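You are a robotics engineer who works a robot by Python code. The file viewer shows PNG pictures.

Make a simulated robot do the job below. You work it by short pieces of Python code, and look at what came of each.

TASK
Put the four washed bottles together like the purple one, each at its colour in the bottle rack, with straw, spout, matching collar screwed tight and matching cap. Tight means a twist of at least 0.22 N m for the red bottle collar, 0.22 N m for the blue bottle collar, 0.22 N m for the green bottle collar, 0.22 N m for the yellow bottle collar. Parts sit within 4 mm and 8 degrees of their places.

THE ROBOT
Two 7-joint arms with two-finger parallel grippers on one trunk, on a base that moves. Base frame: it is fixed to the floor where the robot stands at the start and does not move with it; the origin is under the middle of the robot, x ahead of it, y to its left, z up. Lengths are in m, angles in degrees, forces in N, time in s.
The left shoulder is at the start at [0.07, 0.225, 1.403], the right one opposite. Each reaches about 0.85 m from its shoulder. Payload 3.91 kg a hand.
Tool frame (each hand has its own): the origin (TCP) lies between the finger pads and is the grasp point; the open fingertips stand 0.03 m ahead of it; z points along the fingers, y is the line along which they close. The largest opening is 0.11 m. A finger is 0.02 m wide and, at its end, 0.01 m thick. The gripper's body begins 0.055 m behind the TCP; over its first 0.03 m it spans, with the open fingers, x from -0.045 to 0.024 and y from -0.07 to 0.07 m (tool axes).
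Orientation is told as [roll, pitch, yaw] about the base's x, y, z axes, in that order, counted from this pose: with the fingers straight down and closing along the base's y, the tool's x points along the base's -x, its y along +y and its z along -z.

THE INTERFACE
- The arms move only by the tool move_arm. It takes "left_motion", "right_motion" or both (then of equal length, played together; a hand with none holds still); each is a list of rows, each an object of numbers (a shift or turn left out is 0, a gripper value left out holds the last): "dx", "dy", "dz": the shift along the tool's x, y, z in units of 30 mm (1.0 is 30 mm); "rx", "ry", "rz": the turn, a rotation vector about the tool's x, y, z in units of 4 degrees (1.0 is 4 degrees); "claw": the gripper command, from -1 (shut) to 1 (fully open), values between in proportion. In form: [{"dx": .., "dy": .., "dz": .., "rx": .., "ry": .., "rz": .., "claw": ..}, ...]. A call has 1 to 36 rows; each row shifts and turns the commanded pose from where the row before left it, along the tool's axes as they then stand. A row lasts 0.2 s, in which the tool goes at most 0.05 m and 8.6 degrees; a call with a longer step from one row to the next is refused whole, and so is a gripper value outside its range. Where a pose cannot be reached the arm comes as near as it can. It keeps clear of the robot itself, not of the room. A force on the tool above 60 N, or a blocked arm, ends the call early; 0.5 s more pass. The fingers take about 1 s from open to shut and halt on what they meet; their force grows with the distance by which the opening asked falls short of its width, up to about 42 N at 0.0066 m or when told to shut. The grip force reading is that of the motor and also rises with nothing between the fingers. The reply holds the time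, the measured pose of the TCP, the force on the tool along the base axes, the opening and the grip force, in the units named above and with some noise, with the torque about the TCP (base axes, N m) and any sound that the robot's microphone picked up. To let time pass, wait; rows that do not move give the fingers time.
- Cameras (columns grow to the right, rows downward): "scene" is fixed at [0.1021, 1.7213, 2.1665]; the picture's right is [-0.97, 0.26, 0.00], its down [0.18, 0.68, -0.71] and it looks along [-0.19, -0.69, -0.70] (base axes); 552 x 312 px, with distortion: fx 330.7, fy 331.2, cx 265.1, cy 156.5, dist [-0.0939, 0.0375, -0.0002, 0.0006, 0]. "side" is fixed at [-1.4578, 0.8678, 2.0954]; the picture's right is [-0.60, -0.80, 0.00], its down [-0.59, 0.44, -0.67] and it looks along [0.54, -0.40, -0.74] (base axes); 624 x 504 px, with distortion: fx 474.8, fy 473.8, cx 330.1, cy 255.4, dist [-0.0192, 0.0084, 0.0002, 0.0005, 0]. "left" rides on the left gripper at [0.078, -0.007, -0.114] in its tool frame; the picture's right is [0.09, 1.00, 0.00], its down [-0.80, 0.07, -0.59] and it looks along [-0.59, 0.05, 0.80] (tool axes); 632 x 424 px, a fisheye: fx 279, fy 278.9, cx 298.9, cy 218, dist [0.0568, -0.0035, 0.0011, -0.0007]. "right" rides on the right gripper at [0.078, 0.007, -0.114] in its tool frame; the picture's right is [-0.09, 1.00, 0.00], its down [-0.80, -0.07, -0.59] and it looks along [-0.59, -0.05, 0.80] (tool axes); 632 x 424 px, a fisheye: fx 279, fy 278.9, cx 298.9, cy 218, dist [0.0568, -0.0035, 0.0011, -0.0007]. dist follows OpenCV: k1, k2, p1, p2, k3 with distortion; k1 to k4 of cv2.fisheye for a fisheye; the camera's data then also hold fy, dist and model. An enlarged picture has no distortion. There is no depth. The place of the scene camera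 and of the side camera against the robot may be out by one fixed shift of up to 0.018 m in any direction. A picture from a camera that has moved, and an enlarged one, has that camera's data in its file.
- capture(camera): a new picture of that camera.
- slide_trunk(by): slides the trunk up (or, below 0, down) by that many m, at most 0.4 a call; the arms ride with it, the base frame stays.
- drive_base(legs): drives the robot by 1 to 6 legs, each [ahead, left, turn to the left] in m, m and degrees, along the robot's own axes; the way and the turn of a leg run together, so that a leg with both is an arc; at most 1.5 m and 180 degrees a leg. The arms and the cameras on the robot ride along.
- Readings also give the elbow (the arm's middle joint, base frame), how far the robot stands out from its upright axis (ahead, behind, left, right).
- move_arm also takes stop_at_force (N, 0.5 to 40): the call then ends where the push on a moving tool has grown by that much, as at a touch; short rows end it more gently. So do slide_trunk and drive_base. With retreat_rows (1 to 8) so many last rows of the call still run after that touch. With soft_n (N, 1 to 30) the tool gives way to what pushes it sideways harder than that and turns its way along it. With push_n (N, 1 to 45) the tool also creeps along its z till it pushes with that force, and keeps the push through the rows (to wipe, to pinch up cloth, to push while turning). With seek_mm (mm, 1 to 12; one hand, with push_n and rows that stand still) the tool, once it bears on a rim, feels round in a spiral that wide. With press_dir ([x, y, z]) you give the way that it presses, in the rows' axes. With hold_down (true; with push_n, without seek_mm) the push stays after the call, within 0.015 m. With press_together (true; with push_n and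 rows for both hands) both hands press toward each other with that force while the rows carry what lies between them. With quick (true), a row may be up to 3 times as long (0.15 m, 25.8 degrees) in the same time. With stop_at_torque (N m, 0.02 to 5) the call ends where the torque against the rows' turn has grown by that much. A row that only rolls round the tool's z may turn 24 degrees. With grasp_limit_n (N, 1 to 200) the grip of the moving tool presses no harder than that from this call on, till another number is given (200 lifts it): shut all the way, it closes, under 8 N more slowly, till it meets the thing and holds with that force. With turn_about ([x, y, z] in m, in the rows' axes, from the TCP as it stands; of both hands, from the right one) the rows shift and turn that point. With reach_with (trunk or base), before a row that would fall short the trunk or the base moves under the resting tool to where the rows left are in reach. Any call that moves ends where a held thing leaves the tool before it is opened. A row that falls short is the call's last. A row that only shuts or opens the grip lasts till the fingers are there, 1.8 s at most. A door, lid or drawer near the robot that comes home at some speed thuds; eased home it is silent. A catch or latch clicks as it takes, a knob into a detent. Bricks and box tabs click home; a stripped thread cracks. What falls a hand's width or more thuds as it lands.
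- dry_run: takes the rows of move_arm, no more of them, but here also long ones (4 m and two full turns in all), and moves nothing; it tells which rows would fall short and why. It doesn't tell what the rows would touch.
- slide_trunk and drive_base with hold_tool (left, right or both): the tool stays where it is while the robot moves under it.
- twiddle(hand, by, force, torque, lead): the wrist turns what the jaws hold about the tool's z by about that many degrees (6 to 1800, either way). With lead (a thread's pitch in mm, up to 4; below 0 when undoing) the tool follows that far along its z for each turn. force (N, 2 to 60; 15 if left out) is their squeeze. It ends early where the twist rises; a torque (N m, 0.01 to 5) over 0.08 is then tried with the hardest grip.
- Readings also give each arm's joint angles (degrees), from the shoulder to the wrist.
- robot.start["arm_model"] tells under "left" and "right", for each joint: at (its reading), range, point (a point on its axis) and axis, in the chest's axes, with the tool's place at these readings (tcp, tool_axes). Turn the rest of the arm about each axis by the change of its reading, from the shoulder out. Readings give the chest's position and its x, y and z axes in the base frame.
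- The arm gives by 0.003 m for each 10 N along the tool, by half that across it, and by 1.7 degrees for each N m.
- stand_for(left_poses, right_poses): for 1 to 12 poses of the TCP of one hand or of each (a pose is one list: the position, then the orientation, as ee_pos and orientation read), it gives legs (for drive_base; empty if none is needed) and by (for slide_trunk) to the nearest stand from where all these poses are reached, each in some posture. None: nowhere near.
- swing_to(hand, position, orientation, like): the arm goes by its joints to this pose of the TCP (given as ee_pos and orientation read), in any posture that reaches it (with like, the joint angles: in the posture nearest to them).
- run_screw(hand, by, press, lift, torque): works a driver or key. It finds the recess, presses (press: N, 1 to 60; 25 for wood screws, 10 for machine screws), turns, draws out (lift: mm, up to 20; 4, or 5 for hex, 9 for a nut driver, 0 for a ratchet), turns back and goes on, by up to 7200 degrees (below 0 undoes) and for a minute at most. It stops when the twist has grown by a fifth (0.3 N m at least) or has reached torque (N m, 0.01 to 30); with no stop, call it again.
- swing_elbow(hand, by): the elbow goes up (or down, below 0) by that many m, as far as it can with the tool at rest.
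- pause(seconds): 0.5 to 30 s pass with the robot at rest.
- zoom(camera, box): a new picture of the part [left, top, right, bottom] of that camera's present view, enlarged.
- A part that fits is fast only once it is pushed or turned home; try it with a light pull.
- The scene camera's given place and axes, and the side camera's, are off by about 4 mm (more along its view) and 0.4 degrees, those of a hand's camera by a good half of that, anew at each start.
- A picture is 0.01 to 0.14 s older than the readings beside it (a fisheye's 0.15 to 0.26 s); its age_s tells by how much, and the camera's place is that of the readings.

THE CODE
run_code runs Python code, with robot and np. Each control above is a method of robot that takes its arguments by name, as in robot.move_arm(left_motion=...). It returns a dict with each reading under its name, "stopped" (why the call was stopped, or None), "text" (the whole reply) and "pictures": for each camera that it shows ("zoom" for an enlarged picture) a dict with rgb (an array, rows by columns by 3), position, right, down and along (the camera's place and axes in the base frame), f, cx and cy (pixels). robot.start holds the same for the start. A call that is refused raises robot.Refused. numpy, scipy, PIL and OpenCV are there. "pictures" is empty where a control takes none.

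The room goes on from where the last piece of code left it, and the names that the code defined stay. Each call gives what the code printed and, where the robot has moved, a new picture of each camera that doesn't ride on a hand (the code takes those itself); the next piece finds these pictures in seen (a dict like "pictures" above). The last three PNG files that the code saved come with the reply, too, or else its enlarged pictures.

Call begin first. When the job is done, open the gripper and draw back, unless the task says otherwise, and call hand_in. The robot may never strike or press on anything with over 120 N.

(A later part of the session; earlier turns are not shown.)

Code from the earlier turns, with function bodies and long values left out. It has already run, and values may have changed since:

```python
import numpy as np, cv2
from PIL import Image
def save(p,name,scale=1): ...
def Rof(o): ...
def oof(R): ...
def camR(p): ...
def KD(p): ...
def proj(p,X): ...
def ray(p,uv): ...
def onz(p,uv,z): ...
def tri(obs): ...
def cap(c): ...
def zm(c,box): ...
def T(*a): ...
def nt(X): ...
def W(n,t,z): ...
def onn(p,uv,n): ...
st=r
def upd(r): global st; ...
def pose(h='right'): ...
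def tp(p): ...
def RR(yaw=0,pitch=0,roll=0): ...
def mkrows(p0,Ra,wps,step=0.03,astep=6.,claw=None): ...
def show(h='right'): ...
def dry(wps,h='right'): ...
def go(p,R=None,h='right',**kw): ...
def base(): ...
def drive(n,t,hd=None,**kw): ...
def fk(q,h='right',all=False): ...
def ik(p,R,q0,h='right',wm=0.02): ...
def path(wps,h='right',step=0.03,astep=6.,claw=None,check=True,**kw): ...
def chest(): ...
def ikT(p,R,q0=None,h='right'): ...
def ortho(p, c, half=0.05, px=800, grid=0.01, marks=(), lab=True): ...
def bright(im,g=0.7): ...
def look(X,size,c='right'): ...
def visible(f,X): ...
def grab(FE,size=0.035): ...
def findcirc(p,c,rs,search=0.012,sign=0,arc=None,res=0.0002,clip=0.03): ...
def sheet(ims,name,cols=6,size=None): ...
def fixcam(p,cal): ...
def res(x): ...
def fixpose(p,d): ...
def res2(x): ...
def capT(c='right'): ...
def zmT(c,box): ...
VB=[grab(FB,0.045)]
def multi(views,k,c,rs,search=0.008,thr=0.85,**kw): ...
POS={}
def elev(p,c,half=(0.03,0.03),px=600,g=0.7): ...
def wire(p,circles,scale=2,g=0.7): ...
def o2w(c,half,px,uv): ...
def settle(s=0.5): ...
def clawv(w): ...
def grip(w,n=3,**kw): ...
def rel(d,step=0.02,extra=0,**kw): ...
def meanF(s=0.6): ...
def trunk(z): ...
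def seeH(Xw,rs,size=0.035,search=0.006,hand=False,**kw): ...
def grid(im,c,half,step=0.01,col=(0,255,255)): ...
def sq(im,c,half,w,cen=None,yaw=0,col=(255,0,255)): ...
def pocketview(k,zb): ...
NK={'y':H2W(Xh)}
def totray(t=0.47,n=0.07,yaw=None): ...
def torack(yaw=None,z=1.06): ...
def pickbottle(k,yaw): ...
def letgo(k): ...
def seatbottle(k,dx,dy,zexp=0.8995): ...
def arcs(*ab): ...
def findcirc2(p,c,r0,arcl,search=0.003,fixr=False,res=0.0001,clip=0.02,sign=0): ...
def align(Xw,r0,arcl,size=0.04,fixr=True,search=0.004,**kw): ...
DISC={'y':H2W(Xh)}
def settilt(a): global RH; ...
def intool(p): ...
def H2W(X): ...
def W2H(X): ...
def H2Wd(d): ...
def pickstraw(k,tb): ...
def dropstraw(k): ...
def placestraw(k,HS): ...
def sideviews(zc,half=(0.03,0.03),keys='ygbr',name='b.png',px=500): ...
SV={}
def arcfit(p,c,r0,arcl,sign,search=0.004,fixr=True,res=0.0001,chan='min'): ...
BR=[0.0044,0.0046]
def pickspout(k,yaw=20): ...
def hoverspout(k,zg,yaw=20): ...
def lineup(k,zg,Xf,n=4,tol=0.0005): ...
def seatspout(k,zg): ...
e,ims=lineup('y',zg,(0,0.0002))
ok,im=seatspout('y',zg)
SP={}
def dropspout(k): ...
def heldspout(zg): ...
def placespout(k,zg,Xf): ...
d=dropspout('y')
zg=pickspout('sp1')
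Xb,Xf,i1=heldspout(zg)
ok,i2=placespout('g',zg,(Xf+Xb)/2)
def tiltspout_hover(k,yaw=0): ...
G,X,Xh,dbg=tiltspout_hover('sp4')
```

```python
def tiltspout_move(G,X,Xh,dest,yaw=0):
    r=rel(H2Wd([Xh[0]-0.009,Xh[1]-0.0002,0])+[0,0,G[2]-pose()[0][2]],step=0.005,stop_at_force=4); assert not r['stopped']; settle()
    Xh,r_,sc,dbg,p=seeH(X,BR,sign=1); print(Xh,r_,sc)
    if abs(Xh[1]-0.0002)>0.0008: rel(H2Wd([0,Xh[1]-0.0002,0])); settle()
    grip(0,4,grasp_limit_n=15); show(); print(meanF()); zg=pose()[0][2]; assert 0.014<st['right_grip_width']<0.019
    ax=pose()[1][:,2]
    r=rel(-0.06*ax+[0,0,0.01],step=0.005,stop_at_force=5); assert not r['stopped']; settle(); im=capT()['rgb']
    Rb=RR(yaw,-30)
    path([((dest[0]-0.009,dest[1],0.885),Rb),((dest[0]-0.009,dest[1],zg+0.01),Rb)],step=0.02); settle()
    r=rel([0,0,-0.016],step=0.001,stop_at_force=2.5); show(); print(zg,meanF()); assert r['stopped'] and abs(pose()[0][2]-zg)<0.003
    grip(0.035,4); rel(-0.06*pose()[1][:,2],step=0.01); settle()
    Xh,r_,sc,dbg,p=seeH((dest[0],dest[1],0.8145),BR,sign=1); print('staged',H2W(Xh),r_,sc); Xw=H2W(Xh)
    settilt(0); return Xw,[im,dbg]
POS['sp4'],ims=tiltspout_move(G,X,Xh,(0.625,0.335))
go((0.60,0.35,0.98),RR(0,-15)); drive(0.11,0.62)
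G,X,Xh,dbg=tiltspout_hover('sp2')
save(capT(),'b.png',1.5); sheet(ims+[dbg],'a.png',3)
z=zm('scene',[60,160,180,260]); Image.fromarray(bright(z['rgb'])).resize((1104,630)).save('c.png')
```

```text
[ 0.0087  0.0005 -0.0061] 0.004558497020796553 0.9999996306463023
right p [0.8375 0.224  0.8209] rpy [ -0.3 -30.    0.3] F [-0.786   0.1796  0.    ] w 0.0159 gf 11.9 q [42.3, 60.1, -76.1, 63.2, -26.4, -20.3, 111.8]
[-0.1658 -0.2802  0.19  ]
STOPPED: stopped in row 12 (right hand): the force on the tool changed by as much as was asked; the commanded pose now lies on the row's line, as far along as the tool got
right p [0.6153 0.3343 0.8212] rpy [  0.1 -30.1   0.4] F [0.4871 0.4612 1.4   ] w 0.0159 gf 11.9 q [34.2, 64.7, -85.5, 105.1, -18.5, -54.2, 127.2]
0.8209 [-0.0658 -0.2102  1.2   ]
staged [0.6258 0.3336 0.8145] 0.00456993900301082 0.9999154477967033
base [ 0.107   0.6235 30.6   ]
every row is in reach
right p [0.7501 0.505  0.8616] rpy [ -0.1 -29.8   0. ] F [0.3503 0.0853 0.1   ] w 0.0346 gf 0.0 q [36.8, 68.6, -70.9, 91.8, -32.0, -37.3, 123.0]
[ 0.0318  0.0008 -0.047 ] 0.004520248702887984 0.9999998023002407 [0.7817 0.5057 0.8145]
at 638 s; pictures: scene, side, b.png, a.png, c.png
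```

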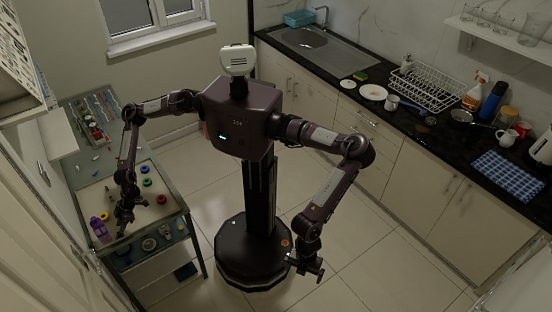

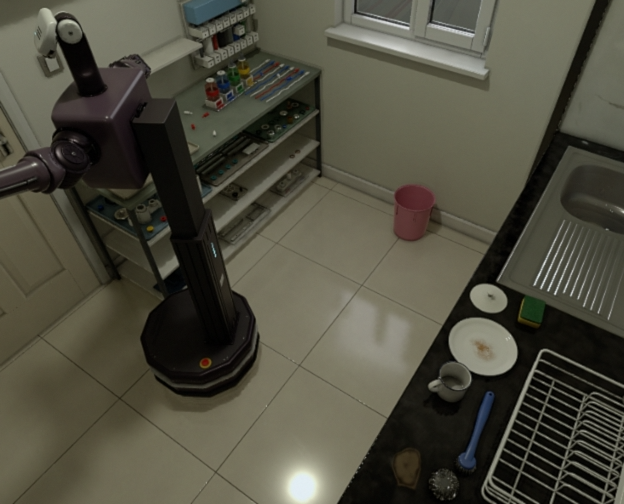

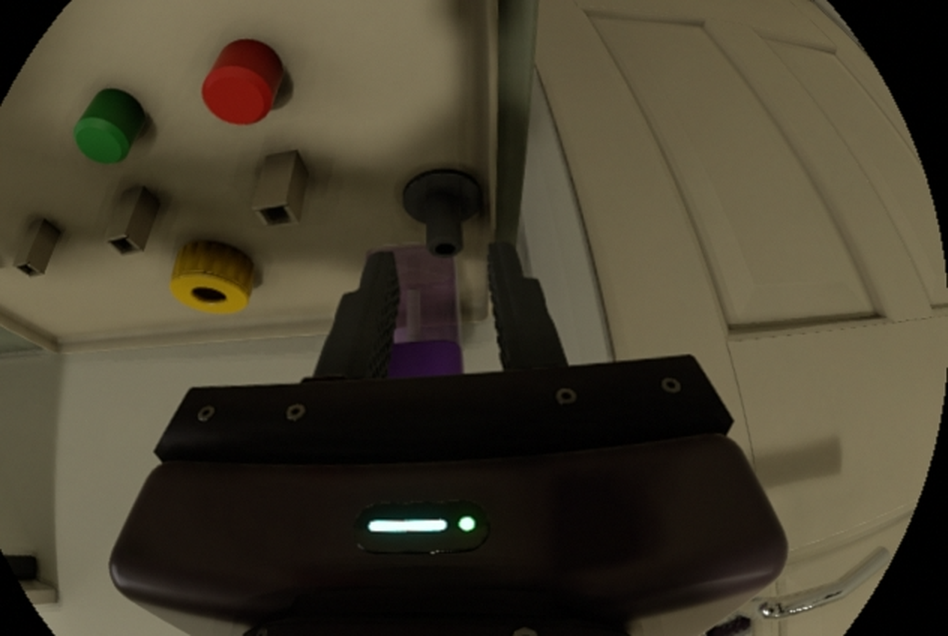

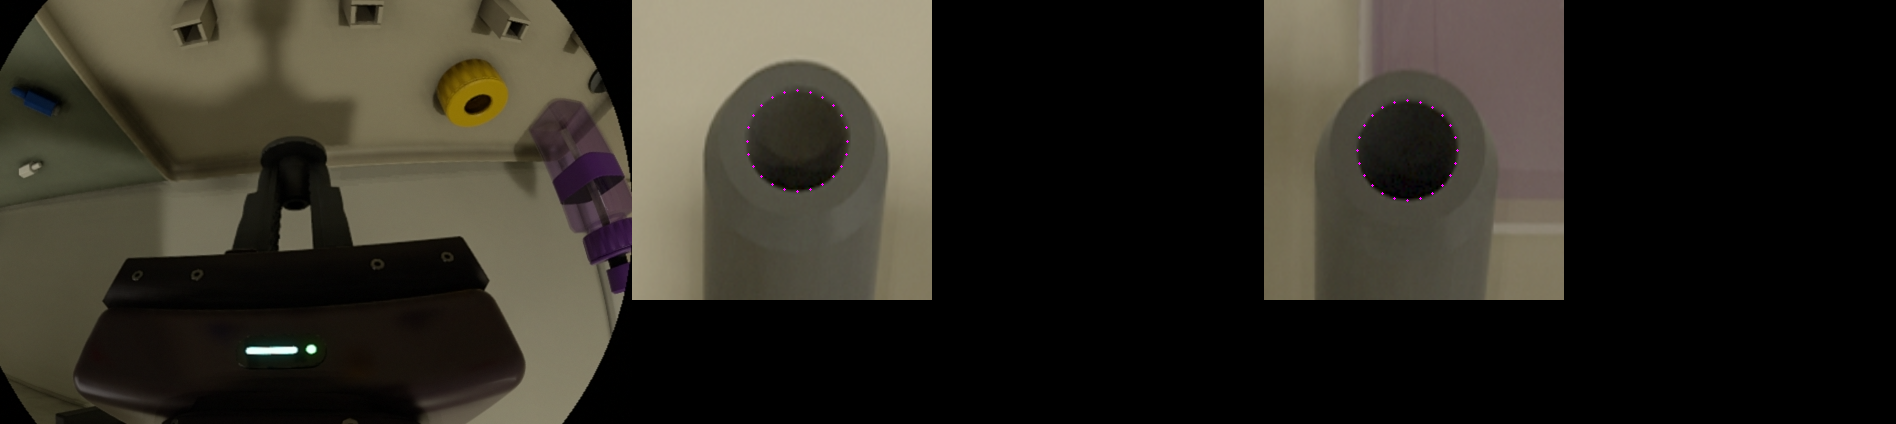

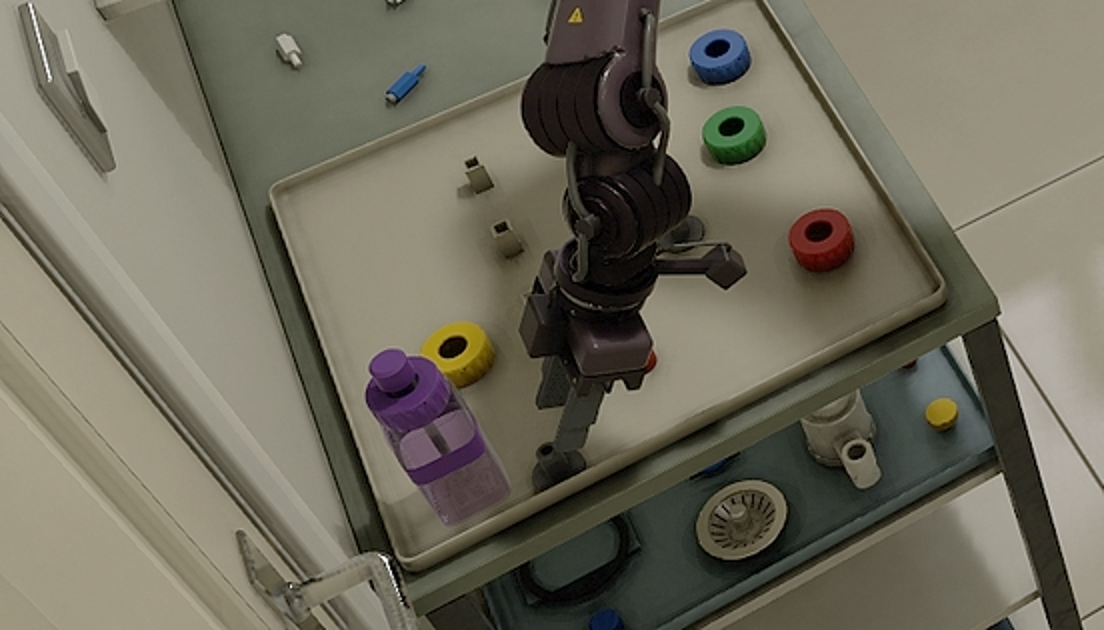

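```python
grip(0.024,4); settle()
p=look((0.775,0.52,0.79),0.04); c=(0.775,0.52,0.795)
sheet([grid(bright(ortho(p,c,0.035,700)),c,0.035,0.005),bright(p['rgb'])],'a.png',2)
Xh,r_,sc,dbg,_=seeH(X,BR,sign=1); print(Xh,H2W(Xh))
for i in (0,1,2,4):
    v=VB[i].get('sp2')
    if v is not None: print(i,v['position'])
c=(0.78,0.52,0.795)
sheet([grid(bright(ortho(VB[i]['sp2'],c,0.03,500)),c,0.03,0.005) for i in (0,2,4)],'b.png',3)
```

```text
[ 0.0327  0.0007 -0.0476] [0.7821 0.504  0.8145]
0 [0.5429 0.4698 1.111 ]
1 [0.5394 0.3387 1.1103]
2 [0.5322 0.2003 1.1105]
4 [0.611  0.4162 1.1453]
at 640 s; pictures: scene, side, a.png, b.png
```

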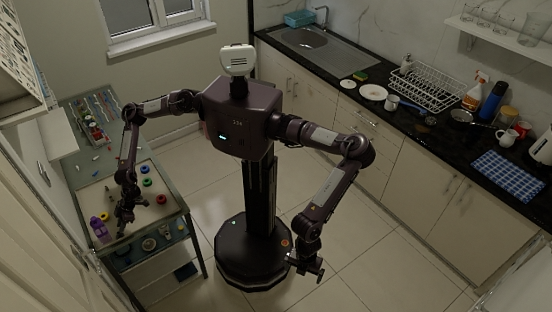

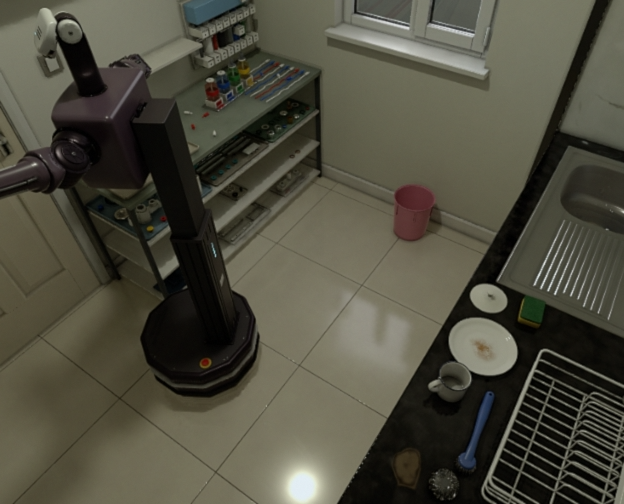

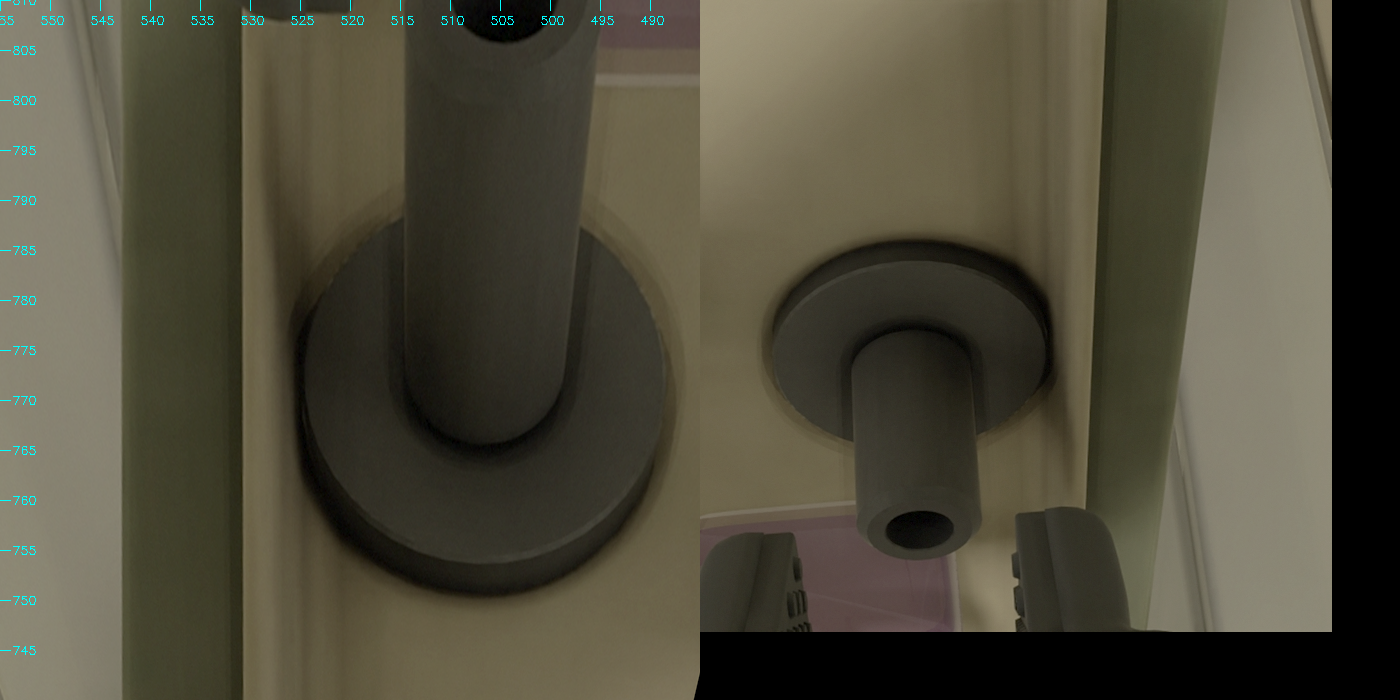

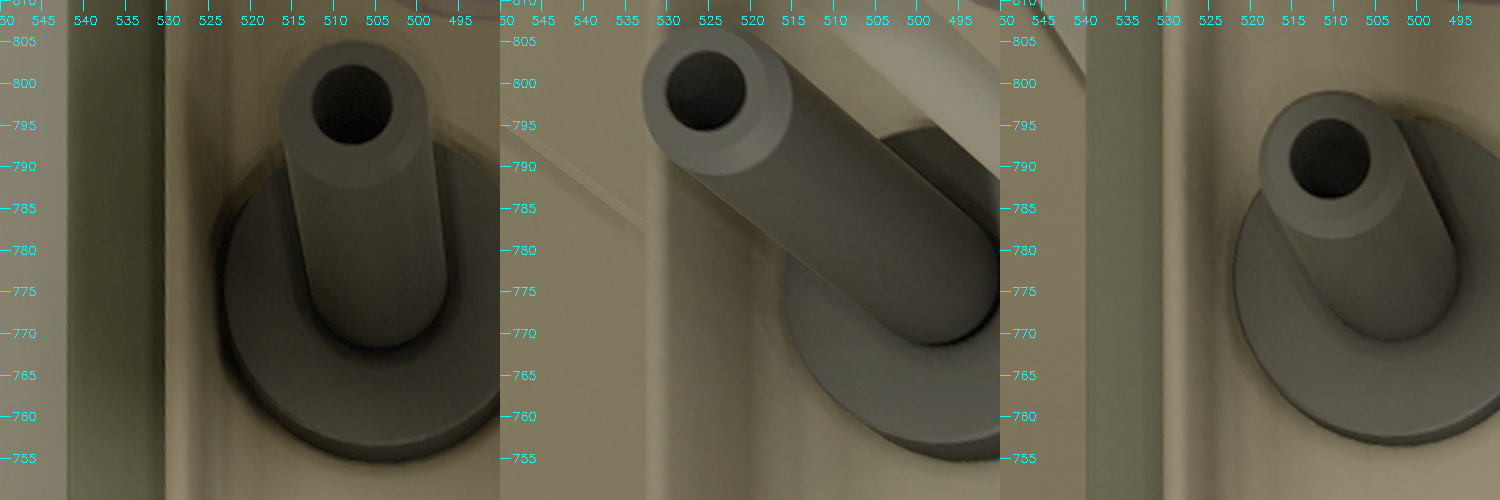

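```python
G[2]=0.8275; Xh[0]-=0.001
POS['sp2'],ims=tiltspout_move(G,X,Xh,(0.615,0.47))
go((0.59,0.46,0.97),RR(20)); trunk(1.39); drive(0.07,0.58)
zg=pickspout('sp2'); Xb,Xf,i1=heldspout(zg); assert np.linalg.norm((Xb-Xf)[:2])<0.0015
ok,i2=placespout('b',zg,(Xf+Xb)/2); print(ok)
if ok: i2.append(dropspout('b'))
sheet(ims+i1+i2,'a.png',4,400)
```

```text
STOPPED: stopped in row 9 (right hand): the force on the tool changed by as much as was asked; the commanded pose now lies on the row's line, as far along as the tool got
Traceback (most recent call last):
  File "code60", line 3, in <module>
    POS['sp2'],ims=tiltspout_move(G,X,Xh,(0.615,0.47))
                   ~~~~~~~~~~~~~~^^^^^^^^^^^^^^^^^^^^^
  File "code58", line 3, in tiltspout_move
    r=rel(H2Wd([Xh[0]-0.009,Xh[1]-0.0002,0])+[0,0,G[2]-pose()[0][2]],step=0.005,stop_at_force=4); assert not r['stopped']; settle()
                                                                                                         ^^^^^^^^^^^^^^^^
AssertionError
at 642 s; pictures: scene, side
```

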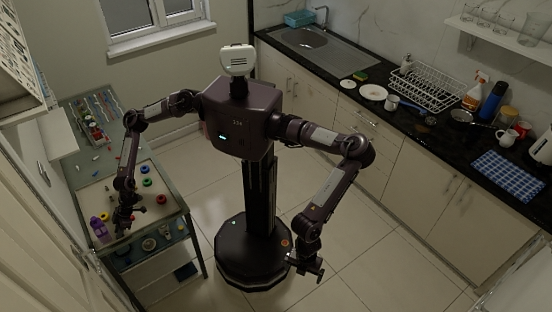

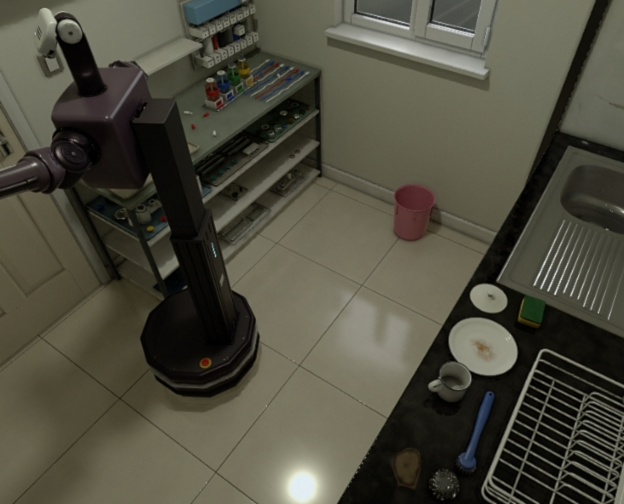

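```python
show(); print(meanF(), st['right_torque'])
Xh,r_,sc,dbg,p=seeH(X,BR,sign=1); print(Xh,r_,sc,H2W(Xh))
p=look((0.78,0.505,0.80),0.04); sheet([bright(p['rgb']),bright(capT()['rgb'])],'a.png',2)
z=zm('scene',[80,195,150,255]); Image.fromarray(bright(z['rgb'])).resize((1104,630)).save('c.png')
```

```text
right p [0.7713 0.5054 0.8298] rpy [  0.  -30.3  -0.1] F [ 0.692  -0.1454 -0.3   ] w 0.0237 gf 0.2 q [36.3, 63.2, -71.7, 82.4, -27.5, -34.5, 118.1]
[ 0.0759 -0.3469  0.06  ] [-0.01, -0.01, 0.03]
[ 0.0103  0.     -0.0154] 0.004580333637774983 0.9999963342126256 [0.7816 0.5053 0.8145]
at 643 s; pictures: scene, side, a.png, c.png
```

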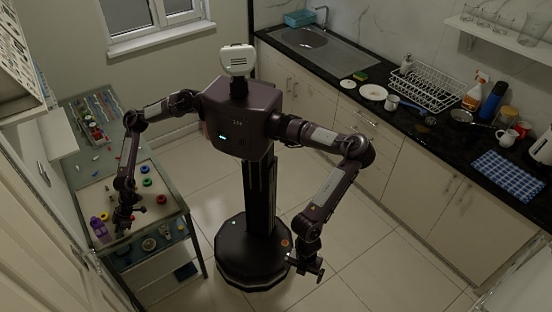

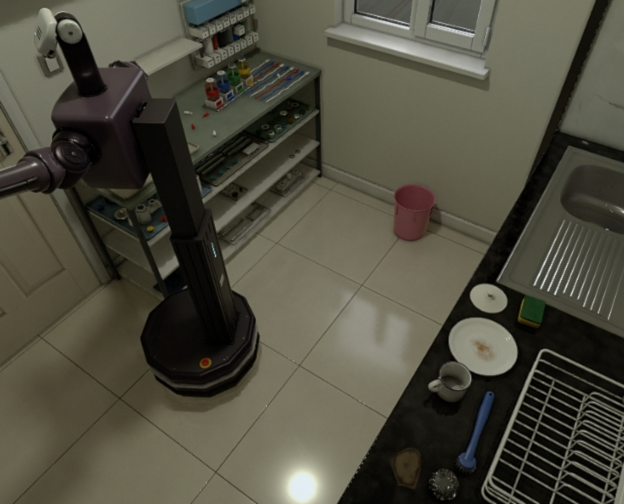

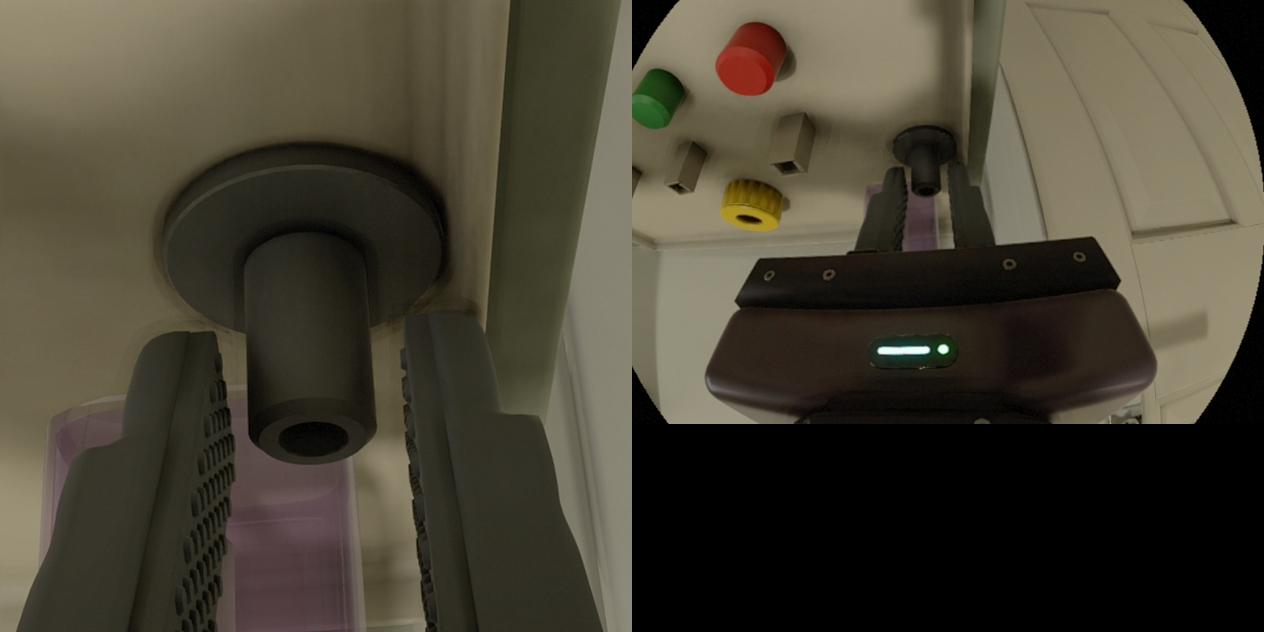

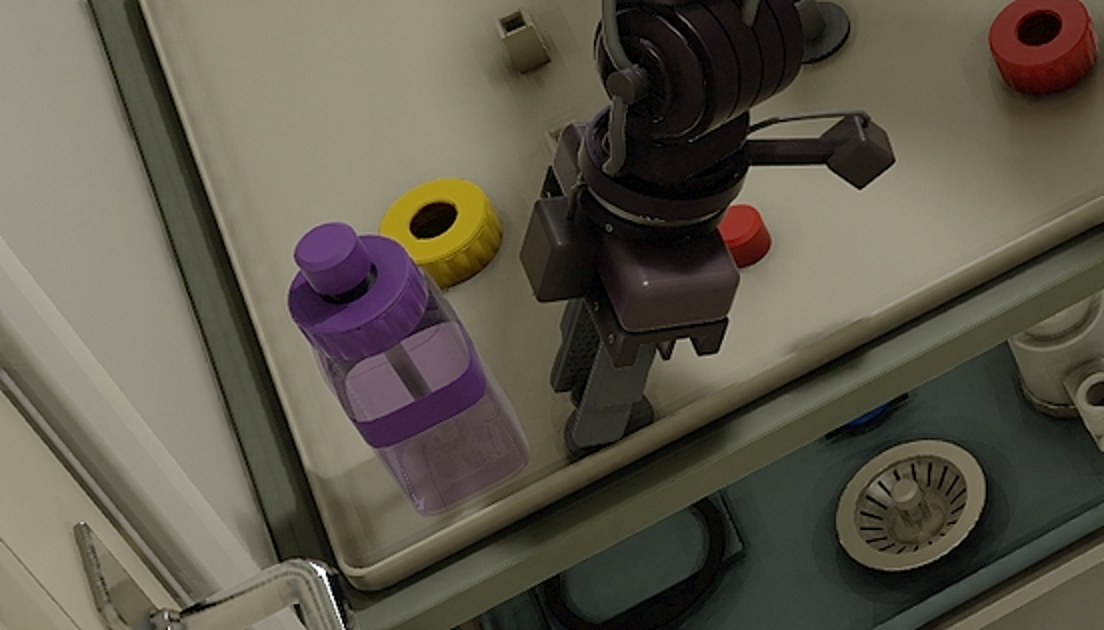

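```python
def tiltspout_move2(dest,yaw=0):
    grip(0,4,grasp_limit_n=15); show(); print(meanF()); zg=pose()[0][2]; assert 0.014<st['right_grip_width']<0.019
    ax=pose()[1][:,2]
    r=rel(-0.06*ax+[0,-0.005,0.01],step=0.005,stop_at_force=5); assert not r['stopped']; settle(); im=capT()['rgb']
    Rb=RR(yaw,-30)
    path([((dest[0]-0.009,dest[1],0.89),Rb),((dest[0]-0.009,dest[1],zg+0.01),Rb)],step=0.02); settle()
    r=rel([0,0,-0.016],step=0.001,stop_at_force=2.5); show(); print(zg,meanF()); assert r['stopped'] and abs(pose()[0][2]-zg)<0.003
    grip(0.035,4); rel(-0.06*pose()[1][:,2],step=0.01); settle()
    Xh,r_,sc,dbg,p=seeH((dest[0],dest[1],0.8145),BR,sign=1); print('staged',H2W(Xh),r_,sc); Xw=H2W(Xh)
    settilt(0); return Xw,[im,dbg]
POS['sp2'],ims=tiltspout_move2((0.615,0.47))
go((0.59,0.46,0.97),RR(20)); trunk(1.39); drive(0.07,0.58)
zg=pickspout('sp2'); Xb,Xf,i1=heldspout(zg); assert np.linalg.norm((Xb-Xf)[:2])<0.0015
ok,i2=placespout('b',zg,(Xf+Xb)/2); print(ok)
if ok: i2.append(dropspout('b'))
sheet(ims+i1+i2,'a.png',4,400)
```

```text
right p [0.7714 0.5059 0.8302] rpy [ -0.  -30.2  -0.1] F [-0.2221 -0.0256  2.8   ] w 0.0163 gf 12.4 q [36.4, 63.1, -71.6, 82.2, -27.9, -34.6, 118.1]
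[-0.2723  0.6844  1.66  ]
STOPPED: stopped in row 11 (right hand): the force on the tool changed by as much as was asked; the commanded pose now lies on the row's line, as far along as the tool got
right p [0.6067 0.4679 0.8311] rpy [ -0.  -30.2  -0.1] F [-0.1026 -0.2819  1.3   ] w 0.0159 gf 12.4 q [19.5, 78.3, -77.8, 111.0, -5.8, -47.6, 117.9]
0.8302 [ 0.5399 -0.271   0.42  ]
staged [0.6163 0.4692 0.8145] 0.004497960695630948 0.9999999652550432
base [ 0.0693  0.5774 30.8   ]
[-0.0001  0.0005 -0.051 ] 0.004576377579856204 0.9999999976393728 [0.6169 0.4694 0.8145]
[-0.0011  0.0011 -0.0056] 0.004551935729758115 0.9999927045721414 [0.6155 0.4687 0.8145]
right p [0.6151 0.4695 0.8228] rpy [-0.1  0.  19.8] F [0.2563 0.1195 2.    ] w 0.0157 gf 12.2 q [30.9, 54.8, -62.2, 74.3, -57.4, -21.9, 105.6]
[-0.0768  0.3153  1.74  ]
bore [ 0.0017  0.0002 -0.0083] 0.004648485011124049 flange [ 0.0015  0.     -0.0398]
base [ 0.0907 -0.1967 30.8   ]
disc high [-0.0031 -0.0009 -0.1186] [ 0.6803 -0.3256  0.921 ]
disc [ 0.0028 -0.0002 -0.0583] err [ 1.1817 -0.3057]
disc [ 0.0021  0.0003 -0.0579] err [0.4986 0.2069]
disc [ 0.0015 -0.0002 -0.0583] err [-0.0801 -0.2756]
STOPPED: stopped in row 18 (right hand): the force on the tool changed by as much as was asked; the commanded pose now lies on the row's line, as far along as the tool got
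right p [ 0.6787 -0.3262  0.9629] rpy [-0.1 -0.1 20.2] F [-0.1879  0.0684  0.6   ] w 0.0153 gf 12.7 q [59.3, 69.3, -79.5, 88.6, -70.9, -10.1, 117.0]
[0.3606 0.1135 0.31  ] expected 0.9648 gap -0.0014999999999999458
True
spout [ 0.6784 -0.3277  0.9565] 0.004516682114189998 0.9999997806312672
at 701 s; pictures: scene, side, a.png
```

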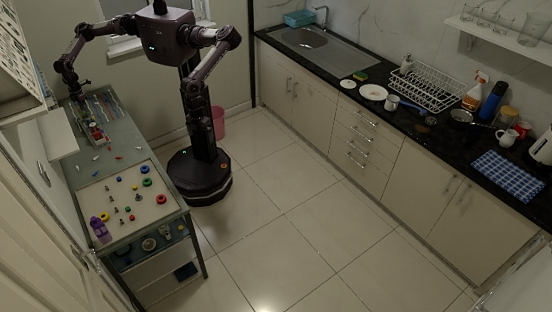

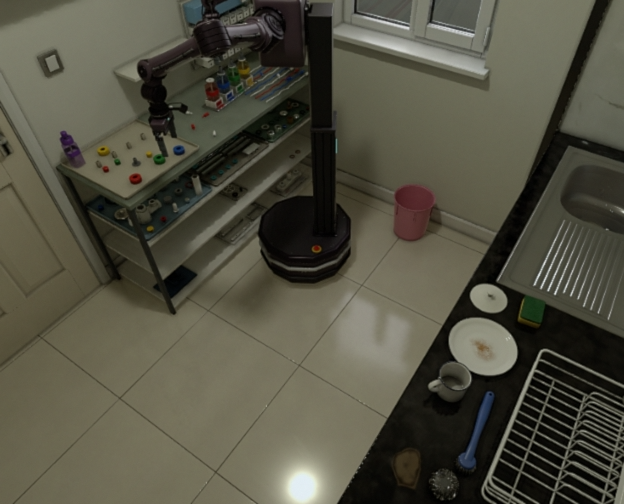

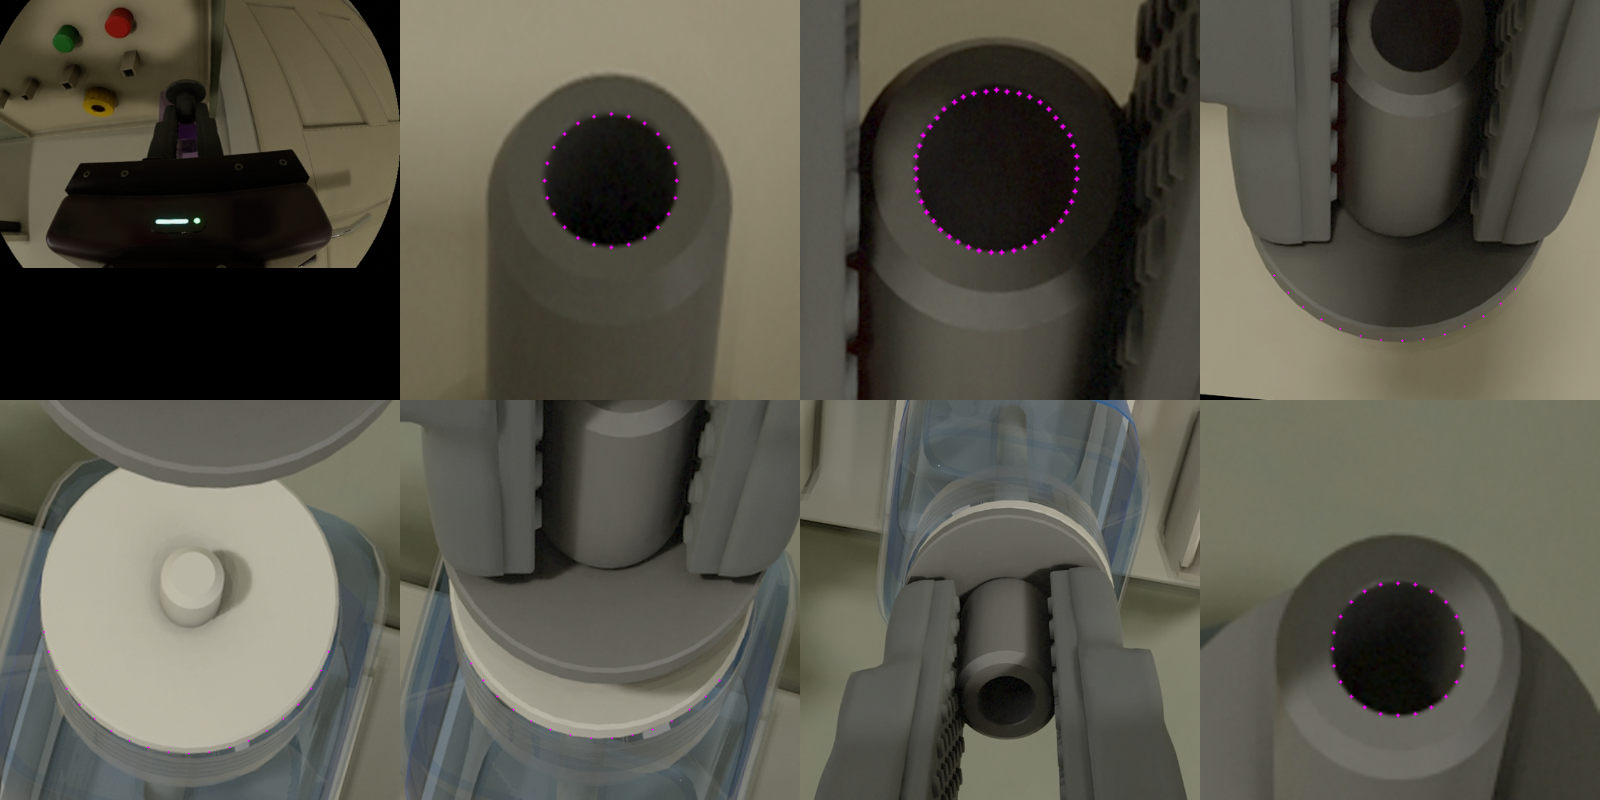

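```python
totray(0.47,0.07,yaw=20)
zg=pickspout('sp4'); Xb,Xf,i1=heldspout(zg); assert np.linalg.norm((Xb-Xf)[:2])<0.0015
ok,i2=placespout('r',zg,(Xf+Xb)/2); print(ok)
if ok: i2.append(dropspout('r'))
sheet(i1+i2,'a.png',4,400); assert ok
def sideviews(zc,half=(0.03,0.03),keys='ygbr',name='b.png',px=500,zh=0.985):
    grip(0.11,3); ims=[]
    p,R=pose(); go((p[0],p[1],max(p[2],1.04)),R)
    for k in keys:
        X=NK[k]; P=(X[0]-0.075,X[1]-0.005,zh)
        path([((P[0],P[1],1.04),RR(0,-50)),(P,RR(0,-50))] if k==keys[0] else [(P,RR(0,-50))],astep=8); settle()
        z=look((X[0],X[1],zc),max(half)*1.2); SV[k]=z; ims.append(elev(z,(X[0],X[1],zc),half,px))
    sheet(ims,name,2); p,R=pose()
    path([((p[0]-0.01,p[1],1.05),R),((0.62,-0.35,1.06),RR(20))],astep=8)
sideviews(0.93,(0.035,0.03))
```

```text
base [ 0.0704  0.4716 31.    ]
[-0.0021  0.0001 -0.05  ] 0.004591169465074257 0.9999995463033812 [0.6237 0.3354 0.8145]
[-0.0004 -0.0002 -0.0073] 0.004590584275332616 0.9972093921519245 [0.6252 0.3345 0.8145]
right p [0.6238 0.3348 0.8223] rpy [-0.3 -0.2 19.8] F [ 1.6569 -1.8801  2.3   ] w 0.0157 gf 12.3 q [44.8, 59.1, -85.6, 75.2, -49.8, -12.5, 111.7]
[ 1.3744 -0.7557  2.29  ]
bore [-0.0001  0.0003 -0.0078] 0.004581200414585088 flange [ 0.      0.0001 -0.0393]
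base [ 0.0878 -0.2008 30.7   ]
disc high [ 0.0007 -0.0019 -0.1182] [ 0.6732 -0.2393  0.921 ]
disc [-0.0006  0.0015 -0.0564] err [-0.5882  1.3215]
disc [ 0.0006 -0.0003 -0.0579] err [ 0.6031 -0.4745]
disc [-0.0005  0.0006 -0.0576] err [-0.4292  0.4608]
disc [-0.0004  0.0006 -0.0576] err [-0.3977  0.4627]
STOPPED: stopped in row 17 (right hand): the force on the tool changed by as much as was asked; the commanded pose now lies on the row's line, as far along as the tool got
right p [ 0.6739 -0.2388  0.9647] rpy [ 0.   0.2 19.9] F [ 0.2988 -0.6409 -0.3   ] w 0.0156 gf 11.9 q [76.6, 55.5, -101.1, 85.6, -67.1, -5.8, 130.6]
[-0.2904  0.1376 -0.06  ] expected 0.9643 gap 0.0004999999999999449
True
spout [ 0.6736 -0.237   0.9565] 0.004564554024606958 0.9999998436927107
Traceback (most recent call last):
  File "code63", line 16, in <module>
    sideviews(0.93,(0.035,0.03))
    ~~~~~~~~~^^^^^^^^^^^^^^^^^^^
  File "code63", line 15, in sideviews
    path([((p[0]-0.01,p[1],1.05),R),((0.62,-0.35,1.06),RR(20))],astep=8)
    ~~~~^^^^^^^^^^^^^^^^^^^^^^^^^^^^^^^^^^^^^^^^^^^^^^^^^^^^^^^^^^^^^^^^
  File "code10", line 6, in path
    if any('fall short' in k for k in d): raise RuntimeError(d['text'])
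                                          ^^^^^^^^^^^^^^^^^^^^^^^^^^^^^
RuntimeError: right hand would fall short: row 6, 7, 8 (row 6: the arm would meet the robot's body; short by 0.013 m and 6.0 degrees; another posture of the arm reaches the last pose; with reach_with the robot looks for a place from which the rows are in reach)
at 753 s; pictures: scene, side, a.png, b.png
```

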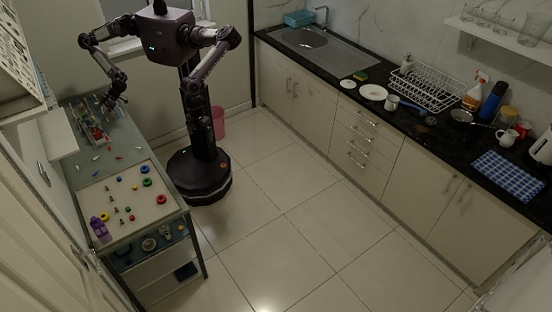

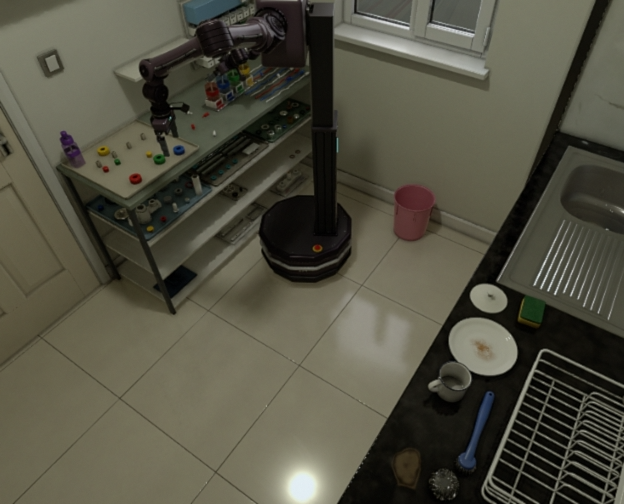

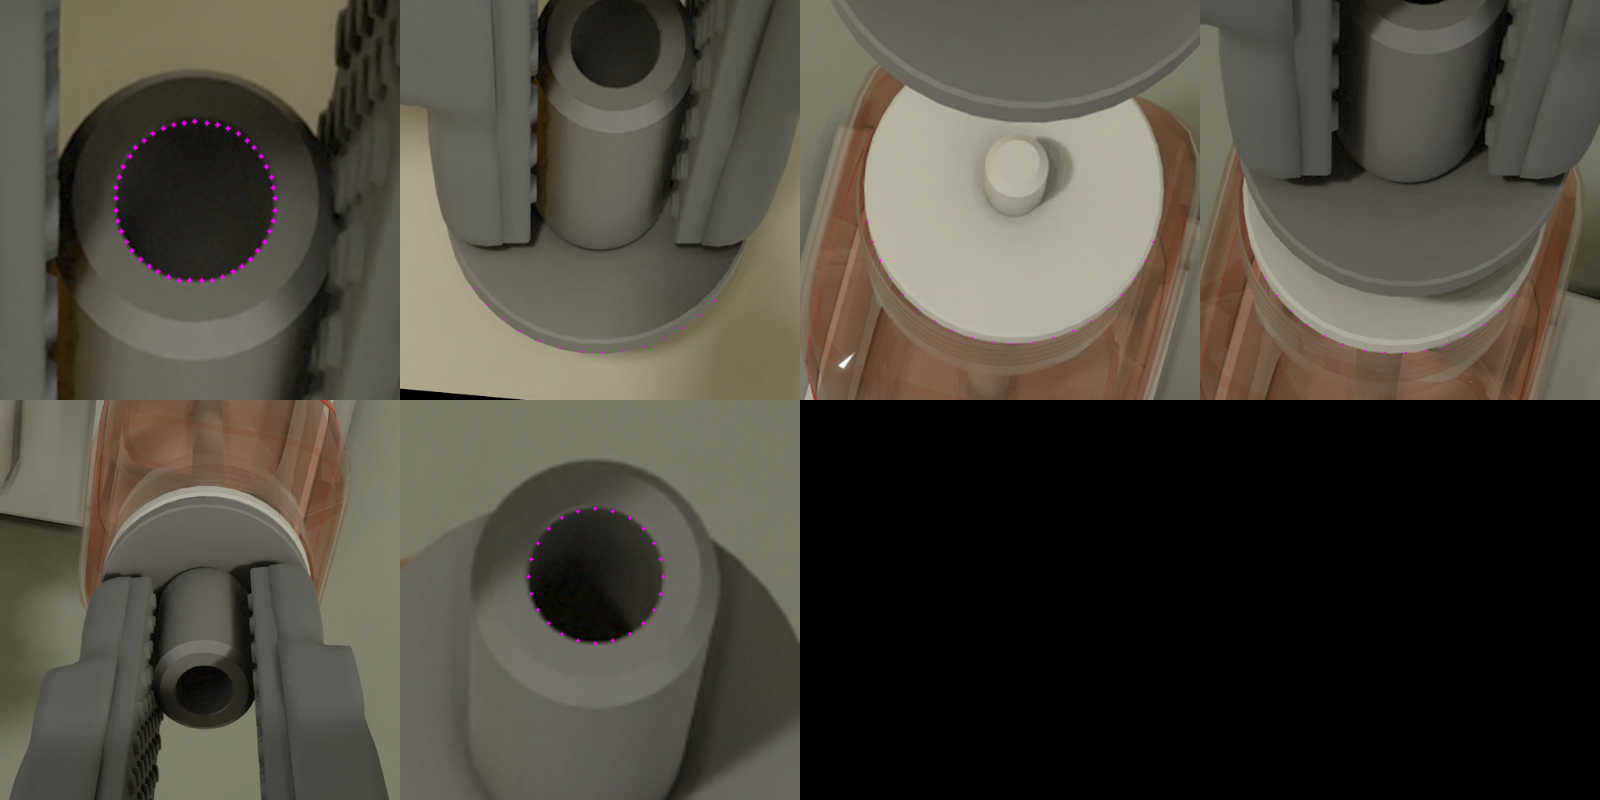

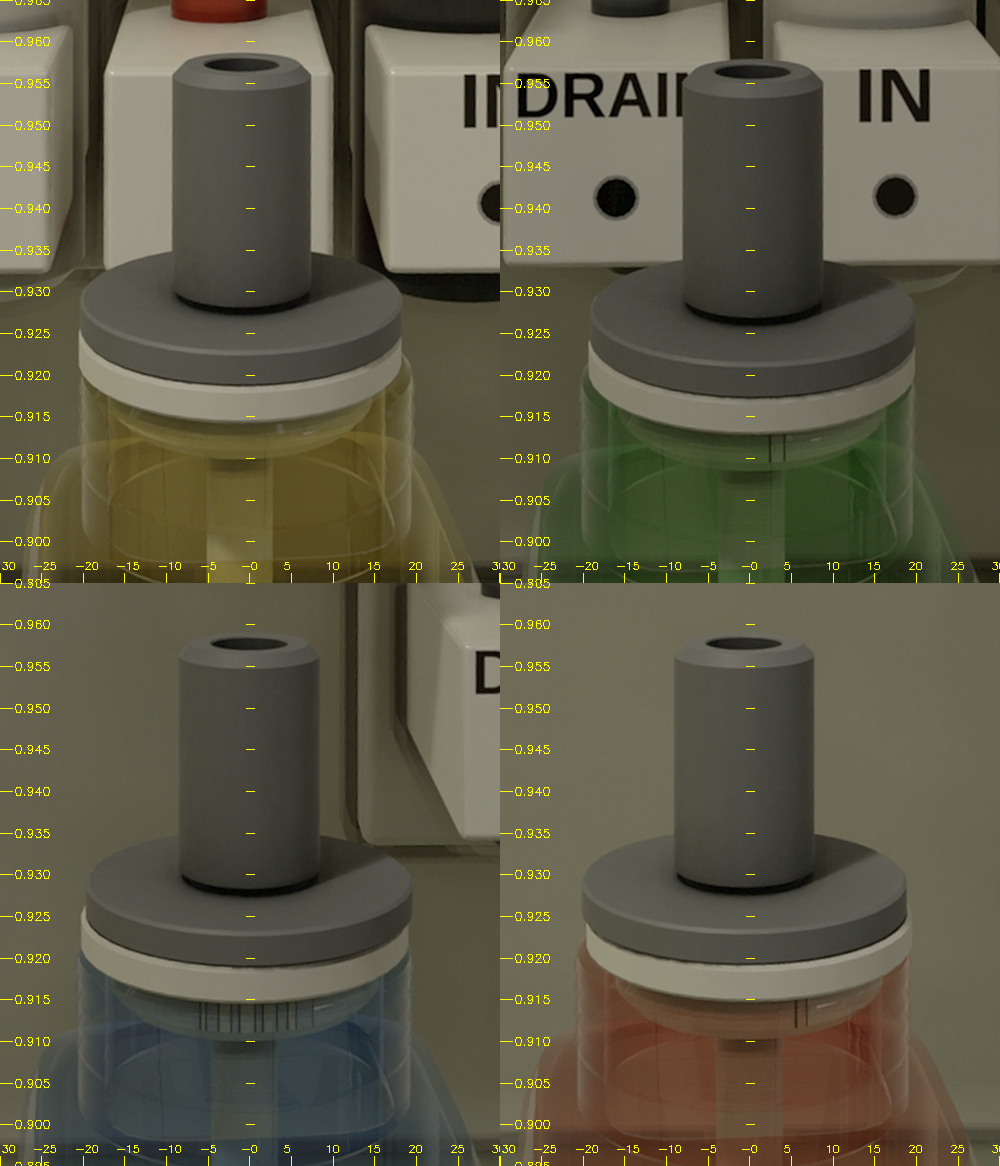

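```python
show(); print(st['right_elbow'])
p,R=pose()
for w in ([((p[0],p[1],1.03),R),((0.63,-0.28,1.05),RR(0,-20)),((0.62,-0.35,1.06),RR(20))],
          [((0.60,-0.33,1.0),R),((0.62,-0.35,1.05),RR(0,-30)),((0.62,-0.35,1.06),RR(20))],
          [((0.58,-0.33,1.0),RR(0,-25)),((0.60,-0.35,1.05),RR(20))]):
    print(dry(w)['text'])
```

```text
right p [ 0.5969 -0.2431  0.9838] rpy [ -0.2 -50.    0.5] F [-0.4526  0.8032  0.2   ] w 0.1101 gf 0.0 q [55.0, 63.1, -120.3, 120.4, 52.5, -75.6, 78.7]
[0.6468, -0.3178, 1.2928]
every row is in reach
every row is in reach
every row is in reach
at 753 s; pictures: scene, side
```

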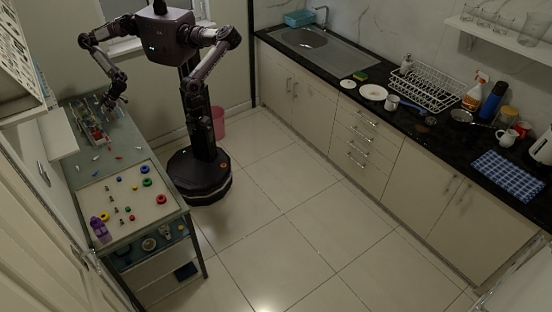

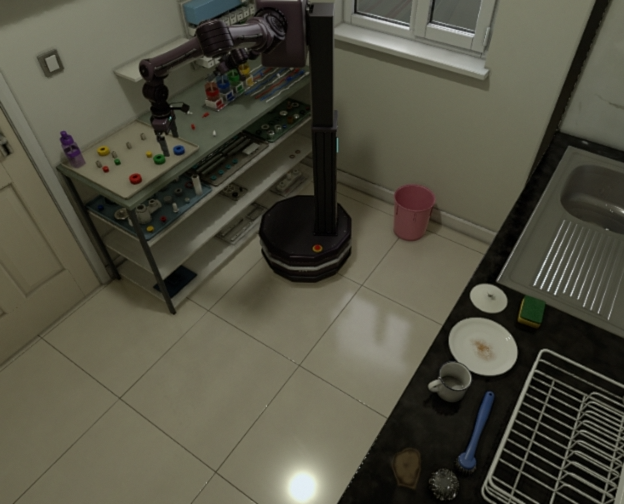

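```python
path([((0.58,-0.33,1.0),RR(0,-25)),((0.60,-0.35,1.05),RR(20))]); show(); print(st['right_elbow'])
CRr=np.arange(0.0104,0.0111,0.0002)
def pickcollar(k,yaw=110):
    X=POS[k].copy(); X[2]=0.8052; grip(0.07,2)
    path([((X[0]-0.01,X[1],0.97),RR(yaw)),((X[0],X[1],0.92),RR(yaw)),((X[0],X[1],0.86),RR(yaw))],astep=8); settle()
    Xh,r_,sc,dbg,p=seeH(X,CRr); print(Xh,r_,sc,H2W(Xh)); assert sc>0.85 and np.hypot(*Xh[:2])<0.005
    r=rel(H2Wd([Xh[0],Xh[1]-0.0002,0])+[0,0,0.8175-pose()[0][2]],step=0.005,stop_at_force=4); assert not r['stopped']; settle()
    for i in range(2):
        Xh,r_,sc,dbg,p=seeH(X,CRr); print(Xh,r_,sc,H2W(Xh))
        if np.hypot(Xh[0],Xh[1]-0.0002)<0.0007: break
        rel(H2Wd([Xh[0],Xh[1]-0.0002,0])); settle()
    grip(0,4,grasp_limit_n=15); show(); print(meanF()); zg=pose()[0][2]; assert 0.047<st['right_grip_width']<0.053
    rel([0,0,0.04]); settle()
    return zg
def heldcollar(zg):
    p=intool(look(H2W((0,0,-0.02)),0.036)); 
    Xt,rt,sc,d1=findcirc(p,(0,0,0.8052-zg),CRr,0.003)
    c=(0,0,0.806-zg); d2=grid(bright(ortho(p,c,0.032,640)),c,0.032,0.005)
    print('hole',Xt,rt,sc); return Xt,[d1,d2]
totray(0.40,0.0,yaw=60)
zg=pickcollar('gcol'); Xt,ims=heldcollar(zg); sheet(ims,'a.png',2)
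```

```text
right p [ 0.5986 -0.3487  1.0497] rpy [ 0.3  0.  20.1] F [ 0.2394  0.6578 -0.3   ] w 0.1101 gf 0.1 q [33.1, 84.0, -44.6, 115.1, -81.5, -9.1, 128.8]
[0.6266, -0.4061, 1.3588]
base [ 0.0009  0.3951 30.3   ]
[-0.0005  0.0029 -0.0537] 0.01080988972242411 0.9999863618085099 [0.5466 0.262  0.8052]
[ 0.0008  0.0007 -0.0132] 0.010891376124610384 0.9993662285481191 [0.5463 0.2632 0.8052]
[ 0.001   0.0002 -0.0143] 0.010962430384517177 0.9987788941611944 [0.5467 0.2632 0.8052]
right p [0.5457 0.2633 0.8183] rpy [ -0.3  -0.3 109.7] F [-0.8288 -0.2304  1.6   ] w 0.0496 gf 11.8 q [29.1, 56.8, -61.8, 73.8, -55.0, -19.7, 13.0]
[-0.7269  0.371   1.72  ]
hole [-0.0018  0.0004 -0.0131] 0.010464154998388544 0.9996071217758317
at 778 s; pictures: scene, side, a.png
```

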